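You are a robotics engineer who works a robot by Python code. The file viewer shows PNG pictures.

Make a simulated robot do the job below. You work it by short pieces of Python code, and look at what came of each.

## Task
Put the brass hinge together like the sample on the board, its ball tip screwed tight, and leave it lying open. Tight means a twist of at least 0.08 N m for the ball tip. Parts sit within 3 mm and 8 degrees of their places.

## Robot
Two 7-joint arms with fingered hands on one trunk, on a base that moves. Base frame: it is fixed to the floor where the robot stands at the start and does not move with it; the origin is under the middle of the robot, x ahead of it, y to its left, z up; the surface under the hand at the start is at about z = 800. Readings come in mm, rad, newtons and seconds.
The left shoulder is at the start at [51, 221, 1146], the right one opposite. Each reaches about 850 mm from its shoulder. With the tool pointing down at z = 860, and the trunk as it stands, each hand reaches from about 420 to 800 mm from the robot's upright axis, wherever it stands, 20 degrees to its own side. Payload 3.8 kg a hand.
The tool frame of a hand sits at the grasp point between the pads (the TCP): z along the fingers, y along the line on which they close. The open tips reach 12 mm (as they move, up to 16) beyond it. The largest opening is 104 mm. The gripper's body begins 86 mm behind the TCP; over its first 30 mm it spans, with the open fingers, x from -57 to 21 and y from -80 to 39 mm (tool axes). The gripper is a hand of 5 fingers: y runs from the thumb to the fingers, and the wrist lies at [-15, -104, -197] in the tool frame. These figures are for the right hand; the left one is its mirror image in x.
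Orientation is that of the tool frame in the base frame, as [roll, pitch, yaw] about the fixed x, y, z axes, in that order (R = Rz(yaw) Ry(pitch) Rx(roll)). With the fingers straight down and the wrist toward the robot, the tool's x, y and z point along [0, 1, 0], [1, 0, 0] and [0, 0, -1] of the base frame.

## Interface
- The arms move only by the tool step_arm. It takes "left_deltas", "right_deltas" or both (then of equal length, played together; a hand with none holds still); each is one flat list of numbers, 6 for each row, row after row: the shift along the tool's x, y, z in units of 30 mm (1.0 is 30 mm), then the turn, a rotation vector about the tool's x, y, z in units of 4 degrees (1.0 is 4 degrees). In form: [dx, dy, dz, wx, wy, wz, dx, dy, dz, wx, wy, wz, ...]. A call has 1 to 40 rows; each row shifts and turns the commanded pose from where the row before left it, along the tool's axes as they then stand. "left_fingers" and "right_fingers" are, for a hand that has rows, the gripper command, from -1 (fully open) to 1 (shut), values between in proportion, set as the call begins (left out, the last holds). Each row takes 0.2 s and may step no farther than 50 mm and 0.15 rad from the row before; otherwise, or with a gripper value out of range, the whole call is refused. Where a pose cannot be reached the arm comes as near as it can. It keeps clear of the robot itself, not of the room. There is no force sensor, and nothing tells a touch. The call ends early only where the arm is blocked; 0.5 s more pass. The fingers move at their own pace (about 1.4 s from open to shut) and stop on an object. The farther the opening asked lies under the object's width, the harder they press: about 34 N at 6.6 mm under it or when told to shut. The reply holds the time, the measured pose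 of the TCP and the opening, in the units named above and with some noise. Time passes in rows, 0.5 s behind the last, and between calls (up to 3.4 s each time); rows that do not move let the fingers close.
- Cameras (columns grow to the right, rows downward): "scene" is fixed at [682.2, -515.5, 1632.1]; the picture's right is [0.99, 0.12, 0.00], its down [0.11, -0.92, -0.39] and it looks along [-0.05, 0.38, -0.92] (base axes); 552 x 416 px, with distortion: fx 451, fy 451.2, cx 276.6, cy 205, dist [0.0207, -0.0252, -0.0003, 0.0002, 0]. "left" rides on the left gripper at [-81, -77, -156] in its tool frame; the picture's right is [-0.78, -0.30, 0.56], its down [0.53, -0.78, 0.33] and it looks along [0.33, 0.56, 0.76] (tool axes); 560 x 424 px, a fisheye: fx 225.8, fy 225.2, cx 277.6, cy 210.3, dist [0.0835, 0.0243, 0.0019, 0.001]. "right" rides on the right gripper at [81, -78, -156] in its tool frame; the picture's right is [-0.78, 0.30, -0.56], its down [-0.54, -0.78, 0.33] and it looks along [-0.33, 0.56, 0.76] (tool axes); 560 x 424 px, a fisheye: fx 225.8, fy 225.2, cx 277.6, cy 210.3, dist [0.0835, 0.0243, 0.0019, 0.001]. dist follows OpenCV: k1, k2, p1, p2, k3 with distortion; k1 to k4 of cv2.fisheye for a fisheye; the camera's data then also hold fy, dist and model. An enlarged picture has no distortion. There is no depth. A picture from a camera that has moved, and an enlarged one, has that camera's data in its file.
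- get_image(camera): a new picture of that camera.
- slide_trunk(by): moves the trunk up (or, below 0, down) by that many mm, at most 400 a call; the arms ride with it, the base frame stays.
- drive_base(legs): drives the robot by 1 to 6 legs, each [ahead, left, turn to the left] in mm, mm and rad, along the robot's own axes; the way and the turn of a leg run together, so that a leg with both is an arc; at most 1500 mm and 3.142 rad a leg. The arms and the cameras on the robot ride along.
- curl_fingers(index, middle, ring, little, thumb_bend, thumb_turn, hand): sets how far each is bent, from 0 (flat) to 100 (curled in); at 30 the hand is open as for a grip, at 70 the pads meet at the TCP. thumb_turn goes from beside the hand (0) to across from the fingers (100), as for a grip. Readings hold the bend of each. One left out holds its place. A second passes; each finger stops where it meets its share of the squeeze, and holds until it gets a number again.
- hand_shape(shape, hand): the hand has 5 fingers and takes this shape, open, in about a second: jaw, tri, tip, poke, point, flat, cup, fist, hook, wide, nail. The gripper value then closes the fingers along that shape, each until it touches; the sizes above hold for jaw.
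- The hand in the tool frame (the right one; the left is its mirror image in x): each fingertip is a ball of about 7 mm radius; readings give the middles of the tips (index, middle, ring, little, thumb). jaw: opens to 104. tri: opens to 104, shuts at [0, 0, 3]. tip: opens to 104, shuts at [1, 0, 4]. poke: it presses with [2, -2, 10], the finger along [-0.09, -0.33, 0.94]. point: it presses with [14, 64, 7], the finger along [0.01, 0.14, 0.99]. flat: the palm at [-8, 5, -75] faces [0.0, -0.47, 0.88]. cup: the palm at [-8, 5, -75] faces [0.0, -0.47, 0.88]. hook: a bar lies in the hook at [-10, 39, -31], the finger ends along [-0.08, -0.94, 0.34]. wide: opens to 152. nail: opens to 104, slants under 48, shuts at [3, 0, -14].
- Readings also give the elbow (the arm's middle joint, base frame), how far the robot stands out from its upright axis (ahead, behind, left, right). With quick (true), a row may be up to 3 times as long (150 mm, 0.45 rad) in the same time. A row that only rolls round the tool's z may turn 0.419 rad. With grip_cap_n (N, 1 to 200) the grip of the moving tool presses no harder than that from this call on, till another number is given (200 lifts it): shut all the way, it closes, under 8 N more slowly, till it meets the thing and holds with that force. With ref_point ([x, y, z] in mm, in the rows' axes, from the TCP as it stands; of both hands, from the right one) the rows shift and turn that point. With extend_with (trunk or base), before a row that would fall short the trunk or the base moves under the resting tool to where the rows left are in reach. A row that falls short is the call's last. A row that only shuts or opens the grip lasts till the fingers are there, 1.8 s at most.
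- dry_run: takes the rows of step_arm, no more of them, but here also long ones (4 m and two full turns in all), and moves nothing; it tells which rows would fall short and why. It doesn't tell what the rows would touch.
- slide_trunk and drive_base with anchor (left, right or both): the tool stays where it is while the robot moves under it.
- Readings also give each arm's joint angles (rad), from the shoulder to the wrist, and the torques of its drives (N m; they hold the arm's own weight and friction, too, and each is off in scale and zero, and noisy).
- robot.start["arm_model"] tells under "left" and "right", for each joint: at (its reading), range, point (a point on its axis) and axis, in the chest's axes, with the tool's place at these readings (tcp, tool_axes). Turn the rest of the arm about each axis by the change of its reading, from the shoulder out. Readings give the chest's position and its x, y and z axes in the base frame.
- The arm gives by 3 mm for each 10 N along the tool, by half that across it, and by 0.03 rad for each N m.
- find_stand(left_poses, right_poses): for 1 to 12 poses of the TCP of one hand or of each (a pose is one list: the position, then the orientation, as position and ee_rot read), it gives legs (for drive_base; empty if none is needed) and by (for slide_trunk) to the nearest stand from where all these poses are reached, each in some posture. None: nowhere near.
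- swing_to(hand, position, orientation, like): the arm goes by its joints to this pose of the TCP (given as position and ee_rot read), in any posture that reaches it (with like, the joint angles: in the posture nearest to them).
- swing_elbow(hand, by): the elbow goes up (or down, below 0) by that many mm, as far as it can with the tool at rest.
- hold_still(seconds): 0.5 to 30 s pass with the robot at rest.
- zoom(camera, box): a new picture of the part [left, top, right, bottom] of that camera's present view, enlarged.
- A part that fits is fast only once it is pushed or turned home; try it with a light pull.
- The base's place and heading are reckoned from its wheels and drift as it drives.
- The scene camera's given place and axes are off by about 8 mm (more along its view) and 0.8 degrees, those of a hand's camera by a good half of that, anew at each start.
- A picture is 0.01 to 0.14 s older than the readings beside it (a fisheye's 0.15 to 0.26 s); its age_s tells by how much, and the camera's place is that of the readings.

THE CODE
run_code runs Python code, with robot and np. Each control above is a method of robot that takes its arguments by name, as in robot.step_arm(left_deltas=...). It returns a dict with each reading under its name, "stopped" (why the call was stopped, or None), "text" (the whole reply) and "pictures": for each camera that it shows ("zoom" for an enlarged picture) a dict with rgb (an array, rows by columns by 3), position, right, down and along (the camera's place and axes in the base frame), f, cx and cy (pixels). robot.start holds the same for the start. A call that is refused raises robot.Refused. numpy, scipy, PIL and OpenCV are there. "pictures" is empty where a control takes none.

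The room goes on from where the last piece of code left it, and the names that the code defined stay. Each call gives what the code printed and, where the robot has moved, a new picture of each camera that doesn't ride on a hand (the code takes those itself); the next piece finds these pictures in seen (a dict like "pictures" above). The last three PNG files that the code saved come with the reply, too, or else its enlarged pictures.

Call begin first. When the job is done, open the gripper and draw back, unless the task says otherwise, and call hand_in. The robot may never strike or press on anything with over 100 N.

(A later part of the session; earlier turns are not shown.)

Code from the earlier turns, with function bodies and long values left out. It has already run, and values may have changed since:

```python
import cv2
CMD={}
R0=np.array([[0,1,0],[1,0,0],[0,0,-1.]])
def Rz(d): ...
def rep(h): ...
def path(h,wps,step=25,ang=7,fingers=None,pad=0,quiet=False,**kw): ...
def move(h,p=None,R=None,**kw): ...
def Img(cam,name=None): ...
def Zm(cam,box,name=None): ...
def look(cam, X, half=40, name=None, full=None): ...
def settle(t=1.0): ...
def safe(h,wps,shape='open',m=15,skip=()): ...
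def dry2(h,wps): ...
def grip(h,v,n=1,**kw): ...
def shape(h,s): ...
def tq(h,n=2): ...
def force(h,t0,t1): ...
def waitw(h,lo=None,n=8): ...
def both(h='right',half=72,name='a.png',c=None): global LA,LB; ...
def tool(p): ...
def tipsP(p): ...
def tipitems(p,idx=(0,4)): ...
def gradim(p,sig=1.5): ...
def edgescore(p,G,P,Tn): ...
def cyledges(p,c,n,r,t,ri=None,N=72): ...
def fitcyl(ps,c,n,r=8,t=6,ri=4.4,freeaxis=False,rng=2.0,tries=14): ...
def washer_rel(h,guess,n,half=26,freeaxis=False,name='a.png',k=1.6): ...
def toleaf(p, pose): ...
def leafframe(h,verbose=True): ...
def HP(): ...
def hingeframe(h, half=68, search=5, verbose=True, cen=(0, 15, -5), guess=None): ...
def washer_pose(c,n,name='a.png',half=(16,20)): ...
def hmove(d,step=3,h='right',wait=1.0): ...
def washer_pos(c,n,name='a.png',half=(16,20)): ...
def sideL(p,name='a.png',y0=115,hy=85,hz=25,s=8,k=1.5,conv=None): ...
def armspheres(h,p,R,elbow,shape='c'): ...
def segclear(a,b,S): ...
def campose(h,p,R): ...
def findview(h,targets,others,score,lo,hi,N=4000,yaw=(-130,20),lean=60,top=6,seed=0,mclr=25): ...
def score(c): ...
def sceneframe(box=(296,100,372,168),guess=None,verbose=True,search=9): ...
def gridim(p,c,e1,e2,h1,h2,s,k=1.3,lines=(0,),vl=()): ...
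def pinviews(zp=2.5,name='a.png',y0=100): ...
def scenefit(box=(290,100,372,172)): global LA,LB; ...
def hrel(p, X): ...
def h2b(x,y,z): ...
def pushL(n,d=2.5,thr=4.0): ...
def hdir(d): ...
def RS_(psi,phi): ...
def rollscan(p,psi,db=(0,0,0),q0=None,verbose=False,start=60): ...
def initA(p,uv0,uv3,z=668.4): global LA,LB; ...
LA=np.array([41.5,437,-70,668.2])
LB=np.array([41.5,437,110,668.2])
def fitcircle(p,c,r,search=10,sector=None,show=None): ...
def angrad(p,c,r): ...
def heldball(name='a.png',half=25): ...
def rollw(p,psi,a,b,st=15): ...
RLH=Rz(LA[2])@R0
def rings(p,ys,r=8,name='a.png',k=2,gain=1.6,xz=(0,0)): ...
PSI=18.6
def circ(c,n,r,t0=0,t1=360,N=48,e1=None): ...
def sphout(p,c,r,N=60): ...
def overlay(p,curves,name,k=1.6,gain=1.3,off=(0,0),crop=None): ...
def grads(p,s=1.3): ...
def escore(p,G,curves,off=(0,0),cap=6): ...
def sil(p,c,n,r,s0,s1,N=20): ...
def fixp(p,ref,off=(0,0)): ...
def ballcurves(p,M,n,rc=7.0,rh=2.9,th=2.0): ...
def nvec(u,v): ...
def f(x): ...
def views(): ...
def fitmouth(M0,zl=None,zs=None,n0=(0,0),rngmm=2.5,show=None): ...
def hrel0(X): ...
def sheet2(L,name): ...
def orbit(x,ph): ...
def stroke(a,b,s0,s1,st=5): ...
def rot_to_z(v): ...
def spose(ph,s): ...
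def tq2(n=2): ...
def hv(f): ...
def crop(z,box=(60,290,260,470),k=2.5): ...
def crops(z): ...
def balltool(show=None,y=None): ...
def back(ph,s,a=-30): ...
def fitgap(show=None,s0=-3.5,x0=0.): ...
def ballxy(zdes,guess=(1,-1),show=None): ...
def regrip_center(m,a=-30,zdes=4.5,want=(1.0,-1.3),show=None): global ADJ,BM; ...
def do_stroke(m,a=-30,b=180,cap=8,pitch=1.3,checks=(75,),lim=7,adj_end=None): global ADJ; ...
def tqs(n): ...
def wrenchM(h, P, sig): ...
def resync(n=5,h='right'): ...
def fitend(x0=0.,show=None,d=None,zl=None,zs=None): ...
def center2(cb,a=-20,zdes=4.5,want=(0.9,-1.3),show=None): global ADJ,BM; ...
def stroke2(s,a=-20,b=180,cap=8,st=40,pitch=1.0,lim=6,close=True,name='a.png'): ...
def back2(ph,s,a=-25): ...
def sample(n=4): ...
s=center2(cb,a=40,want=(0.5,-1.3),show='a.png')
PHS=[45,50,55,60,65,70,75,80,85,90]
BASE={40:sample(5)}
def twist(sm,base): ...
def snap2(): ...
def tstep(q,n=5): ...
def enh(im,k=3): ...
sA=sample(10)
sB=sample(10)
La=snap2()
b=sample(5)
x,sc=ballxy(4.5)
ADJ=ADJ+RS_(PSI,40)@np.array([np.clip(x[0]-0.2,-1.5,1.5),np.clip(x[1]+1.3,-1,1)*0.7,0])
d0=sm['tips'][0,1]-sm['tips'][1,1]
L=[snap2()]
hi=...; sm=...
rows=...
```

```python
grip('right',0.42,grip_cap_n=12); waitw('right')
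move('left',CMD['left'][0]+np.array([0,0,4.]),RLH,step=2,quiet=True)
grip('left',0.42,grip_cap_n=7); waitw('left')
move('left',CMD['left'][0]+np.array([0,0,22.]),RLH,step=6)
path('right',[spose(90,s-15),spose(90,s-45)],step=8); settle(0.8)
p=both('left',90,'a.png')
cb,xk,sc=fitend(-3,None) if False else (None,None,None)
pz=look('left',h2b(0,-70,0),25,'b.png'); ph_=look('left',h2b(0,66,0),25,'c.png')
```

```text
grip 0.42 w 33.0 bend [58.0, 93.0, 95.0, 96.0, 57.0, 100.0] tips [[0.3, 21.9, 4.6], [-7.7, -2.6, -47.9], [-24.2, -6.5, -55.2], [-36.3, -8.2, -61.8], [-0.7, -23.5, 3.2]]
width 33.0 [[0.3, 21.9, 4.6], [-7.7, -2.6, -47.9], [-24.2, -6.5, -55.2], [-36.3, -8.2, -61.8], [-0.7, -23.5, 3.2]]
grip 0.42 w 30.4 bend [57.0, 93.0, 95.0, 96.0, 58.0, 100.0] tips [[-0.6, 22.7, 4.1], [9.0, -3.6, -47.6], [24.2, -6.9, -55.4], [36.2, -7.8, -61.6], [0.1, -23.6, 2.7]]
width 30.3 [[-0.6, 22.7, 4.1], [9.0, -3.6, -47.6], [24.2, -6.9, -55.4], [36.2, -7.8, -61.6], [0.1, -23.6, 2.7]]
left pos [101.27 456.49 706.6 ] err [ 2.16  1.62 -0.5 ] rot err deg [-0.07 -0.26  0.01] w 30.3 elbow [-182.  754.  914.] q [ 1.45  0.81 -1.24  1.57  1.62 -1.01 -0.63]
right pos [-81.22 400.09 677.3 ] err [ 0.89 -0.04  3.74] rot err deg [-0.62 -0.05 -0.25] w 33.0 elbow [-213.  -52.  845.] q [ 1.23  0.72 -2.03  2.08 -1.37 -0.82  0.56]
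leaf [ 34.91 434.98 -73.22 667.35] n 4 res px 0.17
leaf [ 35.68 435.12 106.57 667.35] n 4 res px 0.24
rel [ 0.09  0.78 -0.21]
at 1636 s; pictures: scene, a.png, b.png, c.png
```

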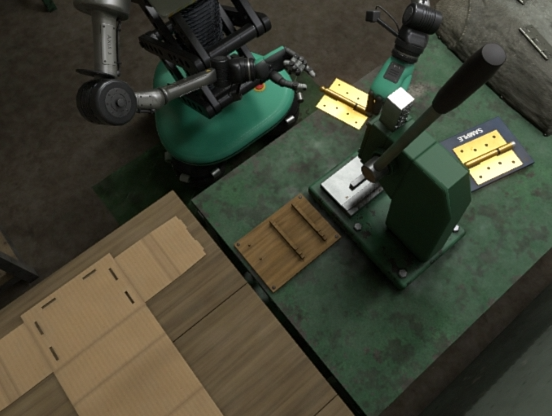

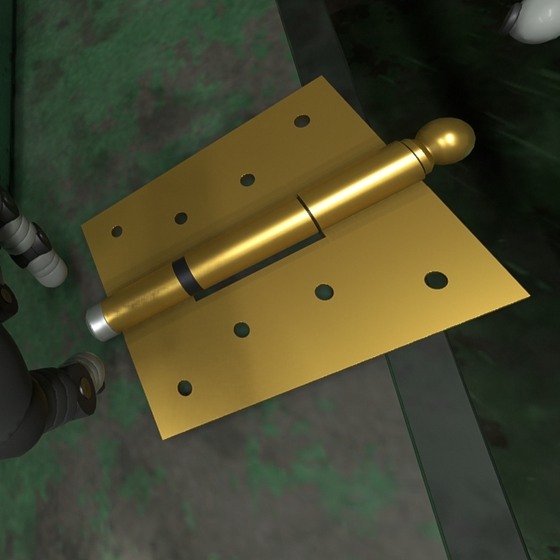

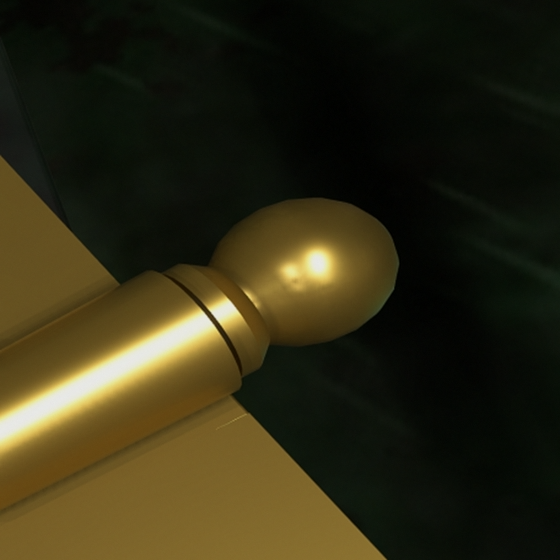

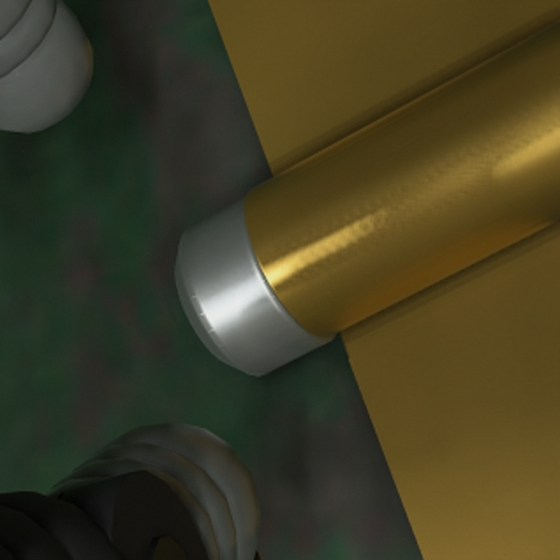

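```python
w_=[(np.array([-85,385,740.]),RS_(PSI,90)),(np.array([-20,270,800.]),RS_(10,100))]
safe('right',w_,shape='c')
if dry2('right',w_): path('right',w_,step=18)
RLH=Rz(LA[2])@R0
move('left',CMD['left'][0]+np.array([0,0,10.]),RLH,step=10,quiet=True)
shape('left','tri'); grip('left',0.42); waitw('left')
tg=h2b(-0.5,2,0); tg=np.array([tg[0]-2.3,tg[1]-1.2,702.])
move('left',tg,RLH,step=15); settle(0.8)
p=both('left',90,'a.png')
tp=hrel(p,tipsP(p))[[0,1,4]]; print(tp)
```

```text
clearance (69, 't', 'bench', [-83.0, 398.0, 683.0])
9 rows: every row is in reach
right pos [-20.13 270.27 804.9 ] err [-0.13  0.27  4.9 ] rot err deg [-0.29 -0.25 -0.27] w 32.8 elbow [-297. -146.  946.] q [ 1.45  1.26 -1.94  2.41 -1.45 -0.69  0.93]
tri None w 94.8 [31.0, 35.0, 95.0, 96.0, 34.0, 97.0] [[-8.3, 56.3, 4.3], [9.2, 52.8, 3.5], [24.2, -6.9, -55.4], [36.2, -7.8, -61.6], [-0.5, -58.8, 1.6]]
grip 0.42 w 31.3 bend [58.0, 59.0, 95.0, 96.0, 58.0, 100.0] tips [[-7.8, 22.0, 3.5], [9.1, 21.8, 4.5], [25.6, -6.9, -55.4], [36.2, -8.7, -61.3], [-0.3, -22.5, 2.3]]
width 31.3 [[-7.8, 22.0, 3.5], [9.1, 21.8, 4.5], [26.0, -7.3, -54.8], [36.2, -8.7, -61.3], [0.4, -22.3, 2.6]]
left pos [ 34.35 437.33 701.1 ] err [-0.02  2.49 -0.9 ] rot err deg [-0.   -0.3   0.02] w 31.3 elbow [-208.  780.  915.] q [ 1.4   0.92 -1.28  1.85  1.53 -0.95 -0.47]
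leaf [ 36.27 434.34 -73.26 668.02] n 3 res px 0.08
leaf [ 37.04 434.43 106.46 668.02] n 4 res px 0.64
rel [ 0.14  0.77 -0.28]
[[ 19.22  -7.06  24.52]
 [ 18.99   9.84  23.57]
 [-25.1    1.04  25.26]]
at 1645 s; pictures: scene, a.png
```

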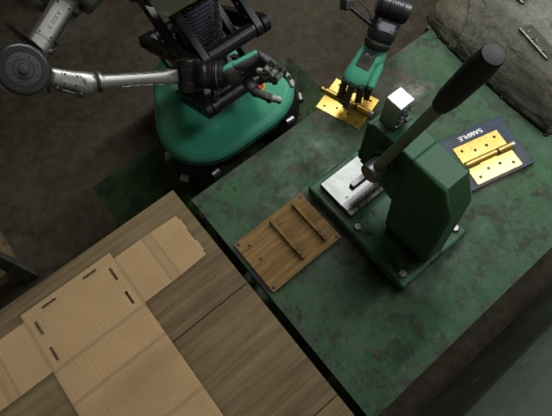

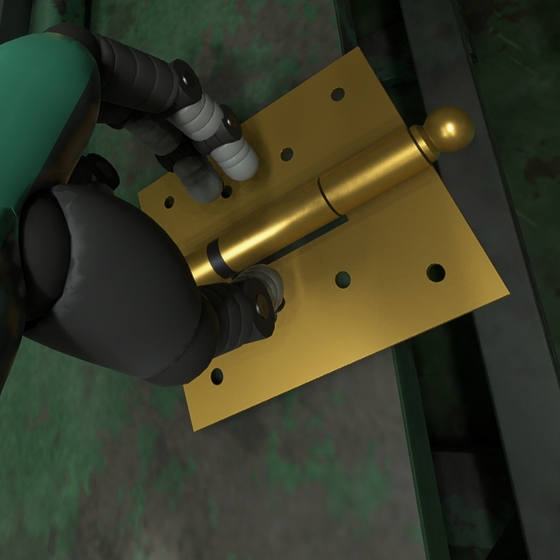

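```python
c=CMD['left'][0]+hdir([2.0,0,0])
move('left',np.array([c[0],c[1],690.]),RLH,step=8,quiet=True)
t0=tq('left')
move('left',np.array([c[0],c[1],684.7]),RLH,step=3); settle(0.5)
print('F',force('left',t0,tq('left')))
grip('left',1.0,grip_cap_n=7); waitw('left')
print('F',force('left',t0,tq('left')))
D=np.array([35,26,0.])
move('left',CMD['left'][0]+D,RLH,step=4); settle(0.6)
LA[:2]+=D[:2]; LB[:2]+=D[:2]
p=both('left',90,'a.png'); print(hrel(p,tipsP(p))[[0,1,4]])
```

```text
left pos [ 37.19 434.1  684.2 ] err [ 2.24  1.17 -0.5 ] rot err deg [-0.04 -0.19  0.02] w 31.3 elbow [-206.  774.  911.] q [ 1.37  0.9  -1.29  1.82  1.51 -0.92 -0.49]
F [-0.2   0.27 -0.42]
grip 1.0 w 10.8 bend [66.0, 67.0, 98.0, 99.0, 65.0, 100.0] tips [[-9.0, 11.1, 4.8], [7.8, 10.8, 4.1], [24.0, -6.8, -60.2], [35.8, -7.8, -65.5], [0.3, -13.6, 3.3]]
width 10.7 [[-9.0, 11.1, 4.8], [7.8, 10.8, 4.1], [25.0, -5.4, -65.5], [37.3, -6.7, -70.2], [0.3, -13.6, 3.3]]
F [0.07 0.04 1.26]
left pos [ 71.29 460.39 683.7 ] err [ 1.34  1.46 -1.  ] rot err deg [-0.04 -0.19  0.02] w 11.3 elbow [-198.  768.  908.] q [ 1.38  0.87 -1.25  1.67  1.61 -0.96 -0.64]
leaf [ 70.67 460.08 -72.33 667.62] n 4 res px 0.2
leaf [ 71.38 460.88 107.05 667.62] n 2 res px 0.0
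rel [-0.55  0.92 -0.62]
[[ 10.63  -6.04   6.76]
 [ 10.39  10.96   6.91]
 [-13.26   1.51   9.04]]
at 1656 s; pictures: scene, a.png
```

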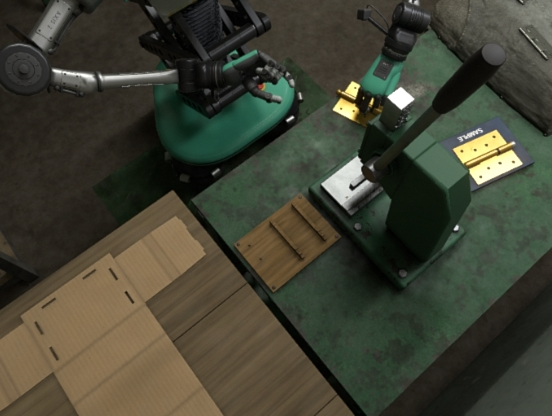

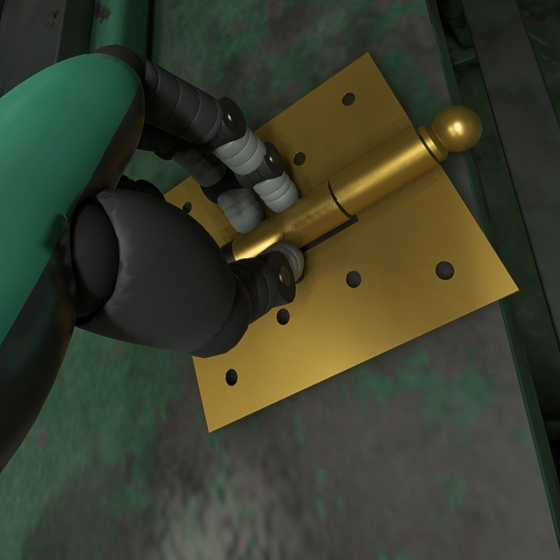

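```python
D=np.array([45,40,0.])
move('left',CMD['left'][0]+D,RLH,step=4); settle(0.6)
LA[:2]+=D[:2]; LB[:2]+=D[:2]
c=CMD['left'][0].copy()
move('left',c+[0,0,1.5],RLH,quiet=True)
grip('left',0.42); waitw('left')
move('left',c+[0,0,35],RLH,step=8,quiet=True)
move('left',c+[80,28,45],RLH,step=15); settle(0.8)
p=both('left',95,'a.png'); pl=Img('left','b.png')
```

```text
left pos [116.33 500.54 684.6 ] err [ 1.38  1.62 -0.1 ] rot err deg [-0.04 -0.19  0.02] w 10.6 elbow [-188.  758.  910.] q [ 1.42  0.83 -1.23  1.45  1.72 -1.03 -0.84]
grip 0.42 w 31.1 bend [59.0, 58.0, 96.0, 97.0, 57.0, 100.0] tips [[-8.4, 22.1, 3.4], [8.0, 22.5, 4.2], [25.4, -6.5, -56.8], [36.6, -8.4, -62.7], [0.3, -22.7, 2.7]]
width 31.8 [[-8.4, 22.1, 3.4], [8.0, 22.5, 4.2], [25.1, -7.5, -56.4], [35.5, -8.2, -61.9], [0.3, -22.7, 2.7]]
left pos [195.13 526.68 729.9 ] err [ 0.17 -0.24  0.2 ] rot err deg [-0.07 -0.08  0.02] w 31.8 elbow [-142.  707.  934.] q [ 1.57  0.6  -1.17  0.96  1.78 -1.23 -1.06]
leaf [111.56 499.35 -74.32 667.11] n 4 res px 0.14
leaf [112.17 500.33 105.69 667.11] n 4 res px 0.32
rel [-0.78  0.86  0.01]
at 1667 s; pictures: scene, a.png, b.png
```

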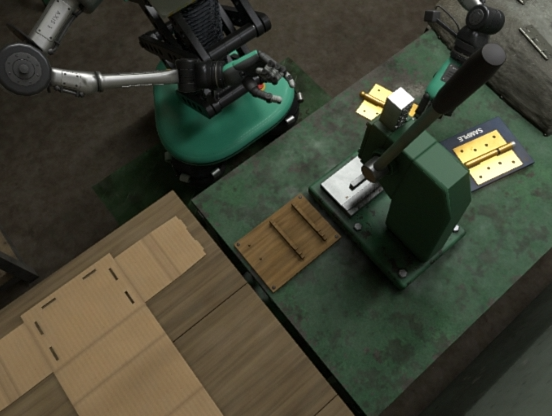

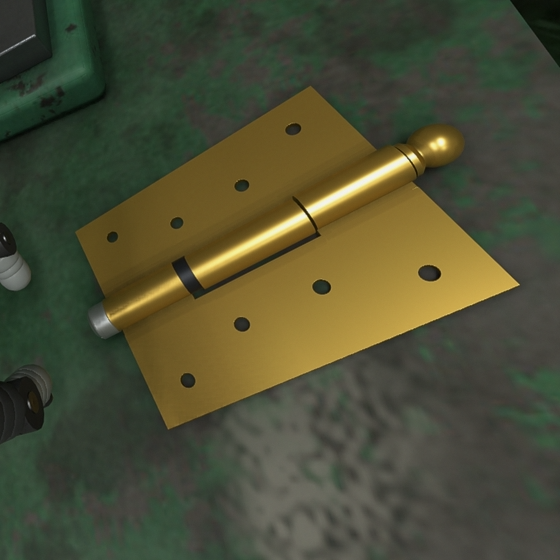

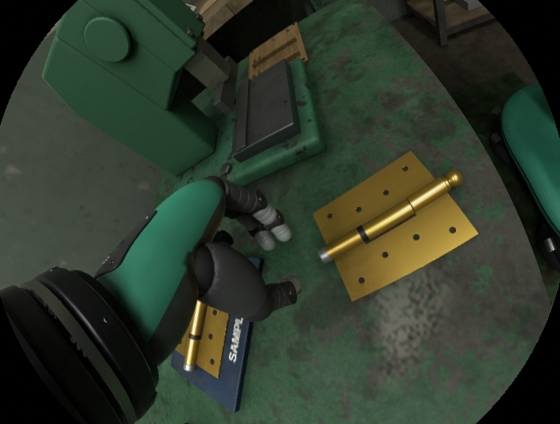

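```python
pm=p
w_=[(np.array([200,580,790.]),Rz(-50)@R0),(np.array([235,690,790.]),Rz(-15)@R0)]
safe('left',w_,shape='c')
if dry2('left',w_): path('left',w_,step=20)
settle(0.8)
pf=Img('left','c.png')
psm=look('left',np.array([345,595,680.]),110,'a.png')
zs=Zm('scene',[445,118,535,186],'b.png')
```

```text
clearance (57, 'i', 'bench', [196.0, 533.0, 736.0])
10 rows: every row is in reach
left pos [236.75 690.81 790.8 ] err [1.75 0.81 0.8 ] rot err deg [ 0.02 -0.16  0.18] w 31.8 elbow [-186.  775.  970.] q [ 1.66  0.89 -1.22  1.14  1.4  -1.01 -0.05]
at 1671 s; pictures: scene, c.png, a.png, b.png
```

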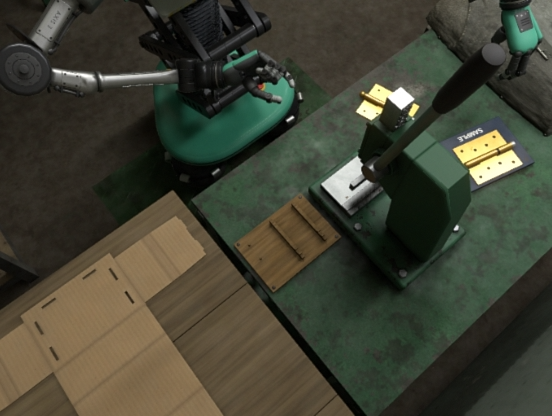

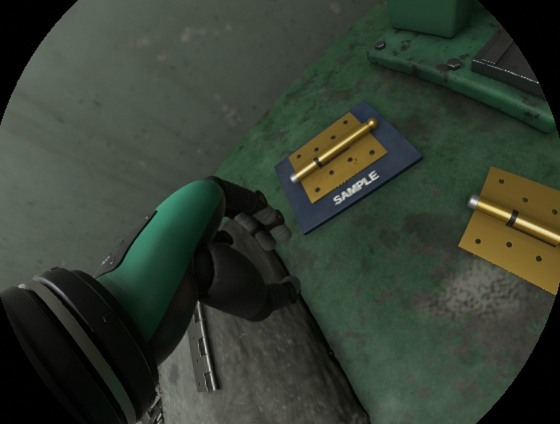

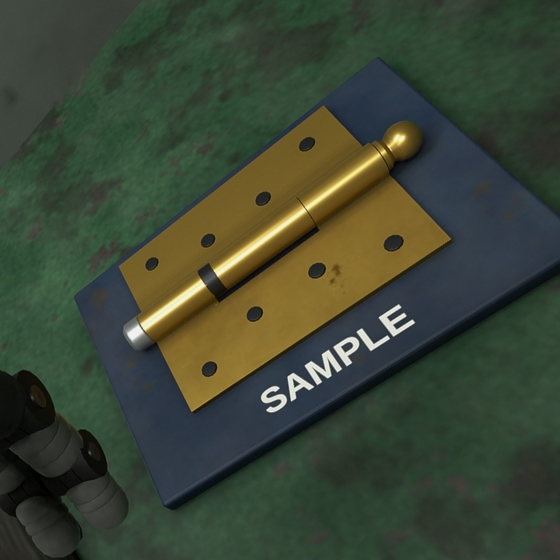

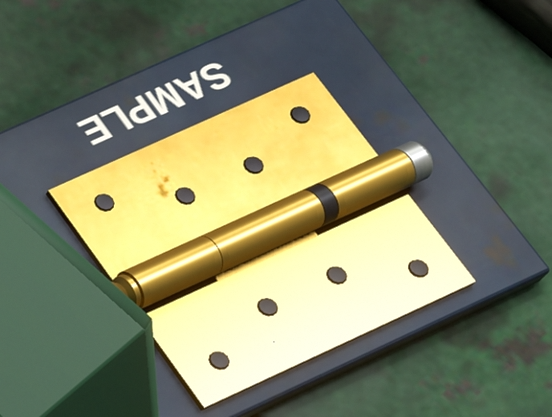

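```python
w_=[(np.array([150,640,830.]),Rz(-30)@R0),(np.array([60,600,850.]),Rz(-30)@R0)]
safe('left',w_)
if dry2('left',w_): path('left',w_,step=20)
grip('left',-1.0,grip_cap_n=200); grip('right',-1.0,grip_cap_n=200); settle(2.0)
rep('left'); rep('right')
p=both('left',100,'a.png',c=[111,499,672])
pf=Img('left','b.png')
pz=look('left',h2b(0,-68,0),25,'c.png')
```

```text
clearance (73, 't', 'bag', [227.0, 685.0, 794.0])
10 rows: every row is in reach
left pos [ 59.84 600.64 848.7 ] err [-0.16  0.64 -1.3 ] rot err deg [ 0.14 -0.11  0.29] w 31.8 elbow [-295.  844.  991.] q [ 1.63  1.34 -1.15  2.02  1.48 -1.1   0.17]
grip -1.0 w 96.9 bend [30.0, 30.0, 95.0, 96.0, 33.0, 97.0] tips [[-9.1, 59.2, 2.8], [9.5, 59.9, 3.9], [25.1, -7.5, -56.4], [35.5, -8.2, -61.9], [0.0, -60.3, 2.3]]
grip -1.0 w 104.1 bend [30.0, 93.0, 95.0, 96.0, 33.0, 97.0] tips [[-0.4, 59.3, 2.1], [-8.2, -2.3, -47.3], [-24.2, -6.5, -55.2], [-36.3, -8.2, -61.8], [0.0, -59.1, 1.4]]
left pos [ 60.83 600.76 848.9 ] err [ 0.83  0.76 -1.1 ] rot err deg [0.14 0.02 0.29] w 96.9 elbow [-295.  843.  990.] q [ 1.63  1.34 -1.15  2.02  1.48 -1.1   0.16]
right pos [-19.71 269.98 803.5 ] err [ 0.29 -0.02  3.5 ] rot err deg [-0.29 -0.25 -0.27] w 104.1 elbow [-296. -149.  944.] q [ 1.45  1.26 -1.94  2.4  -1.45 -0.7   0.93]
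leaf [113.64 498.54 -74.19 664.31] n 4 res px 0.11
leaf [114.1  499.31 105.87 664.31] n 4 res px 0.16
rel [-0.61  0.65  0.07]
at 1683 s; pictures: scene, a.png, b.png, c.png
```

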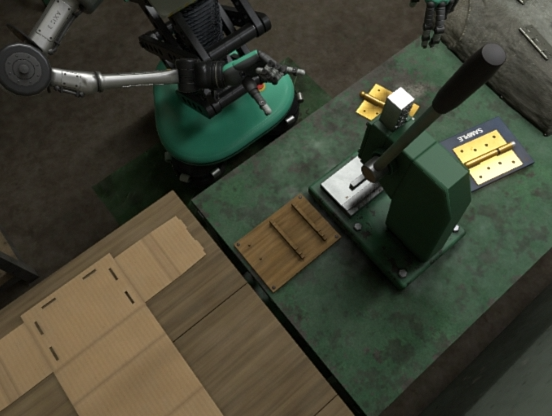

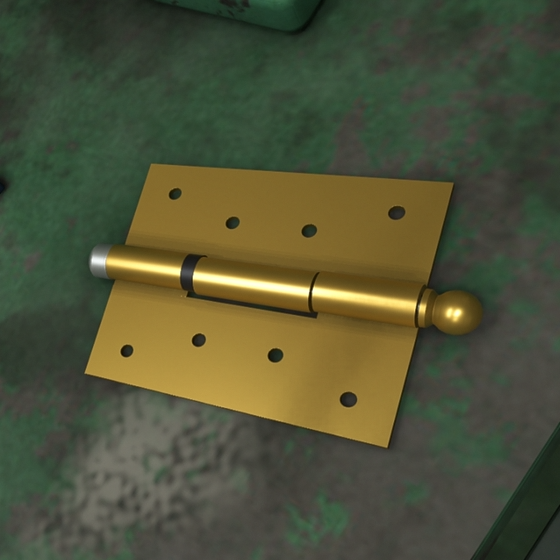

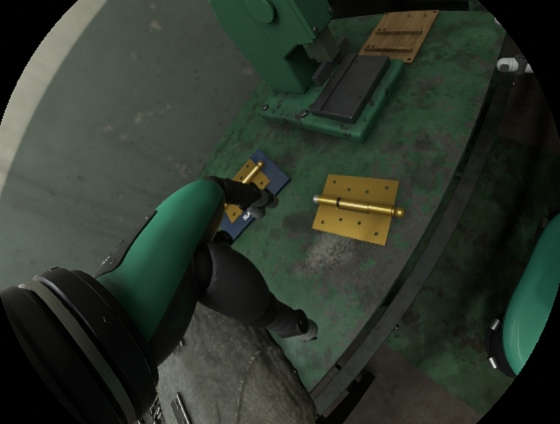

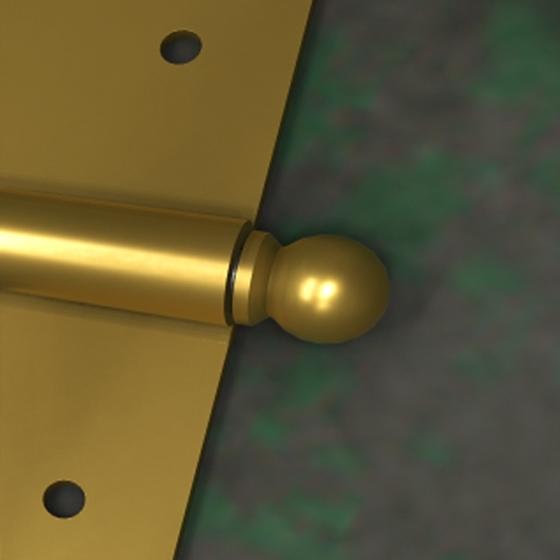

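Request:
hand_in()

```text
Handed in.
```

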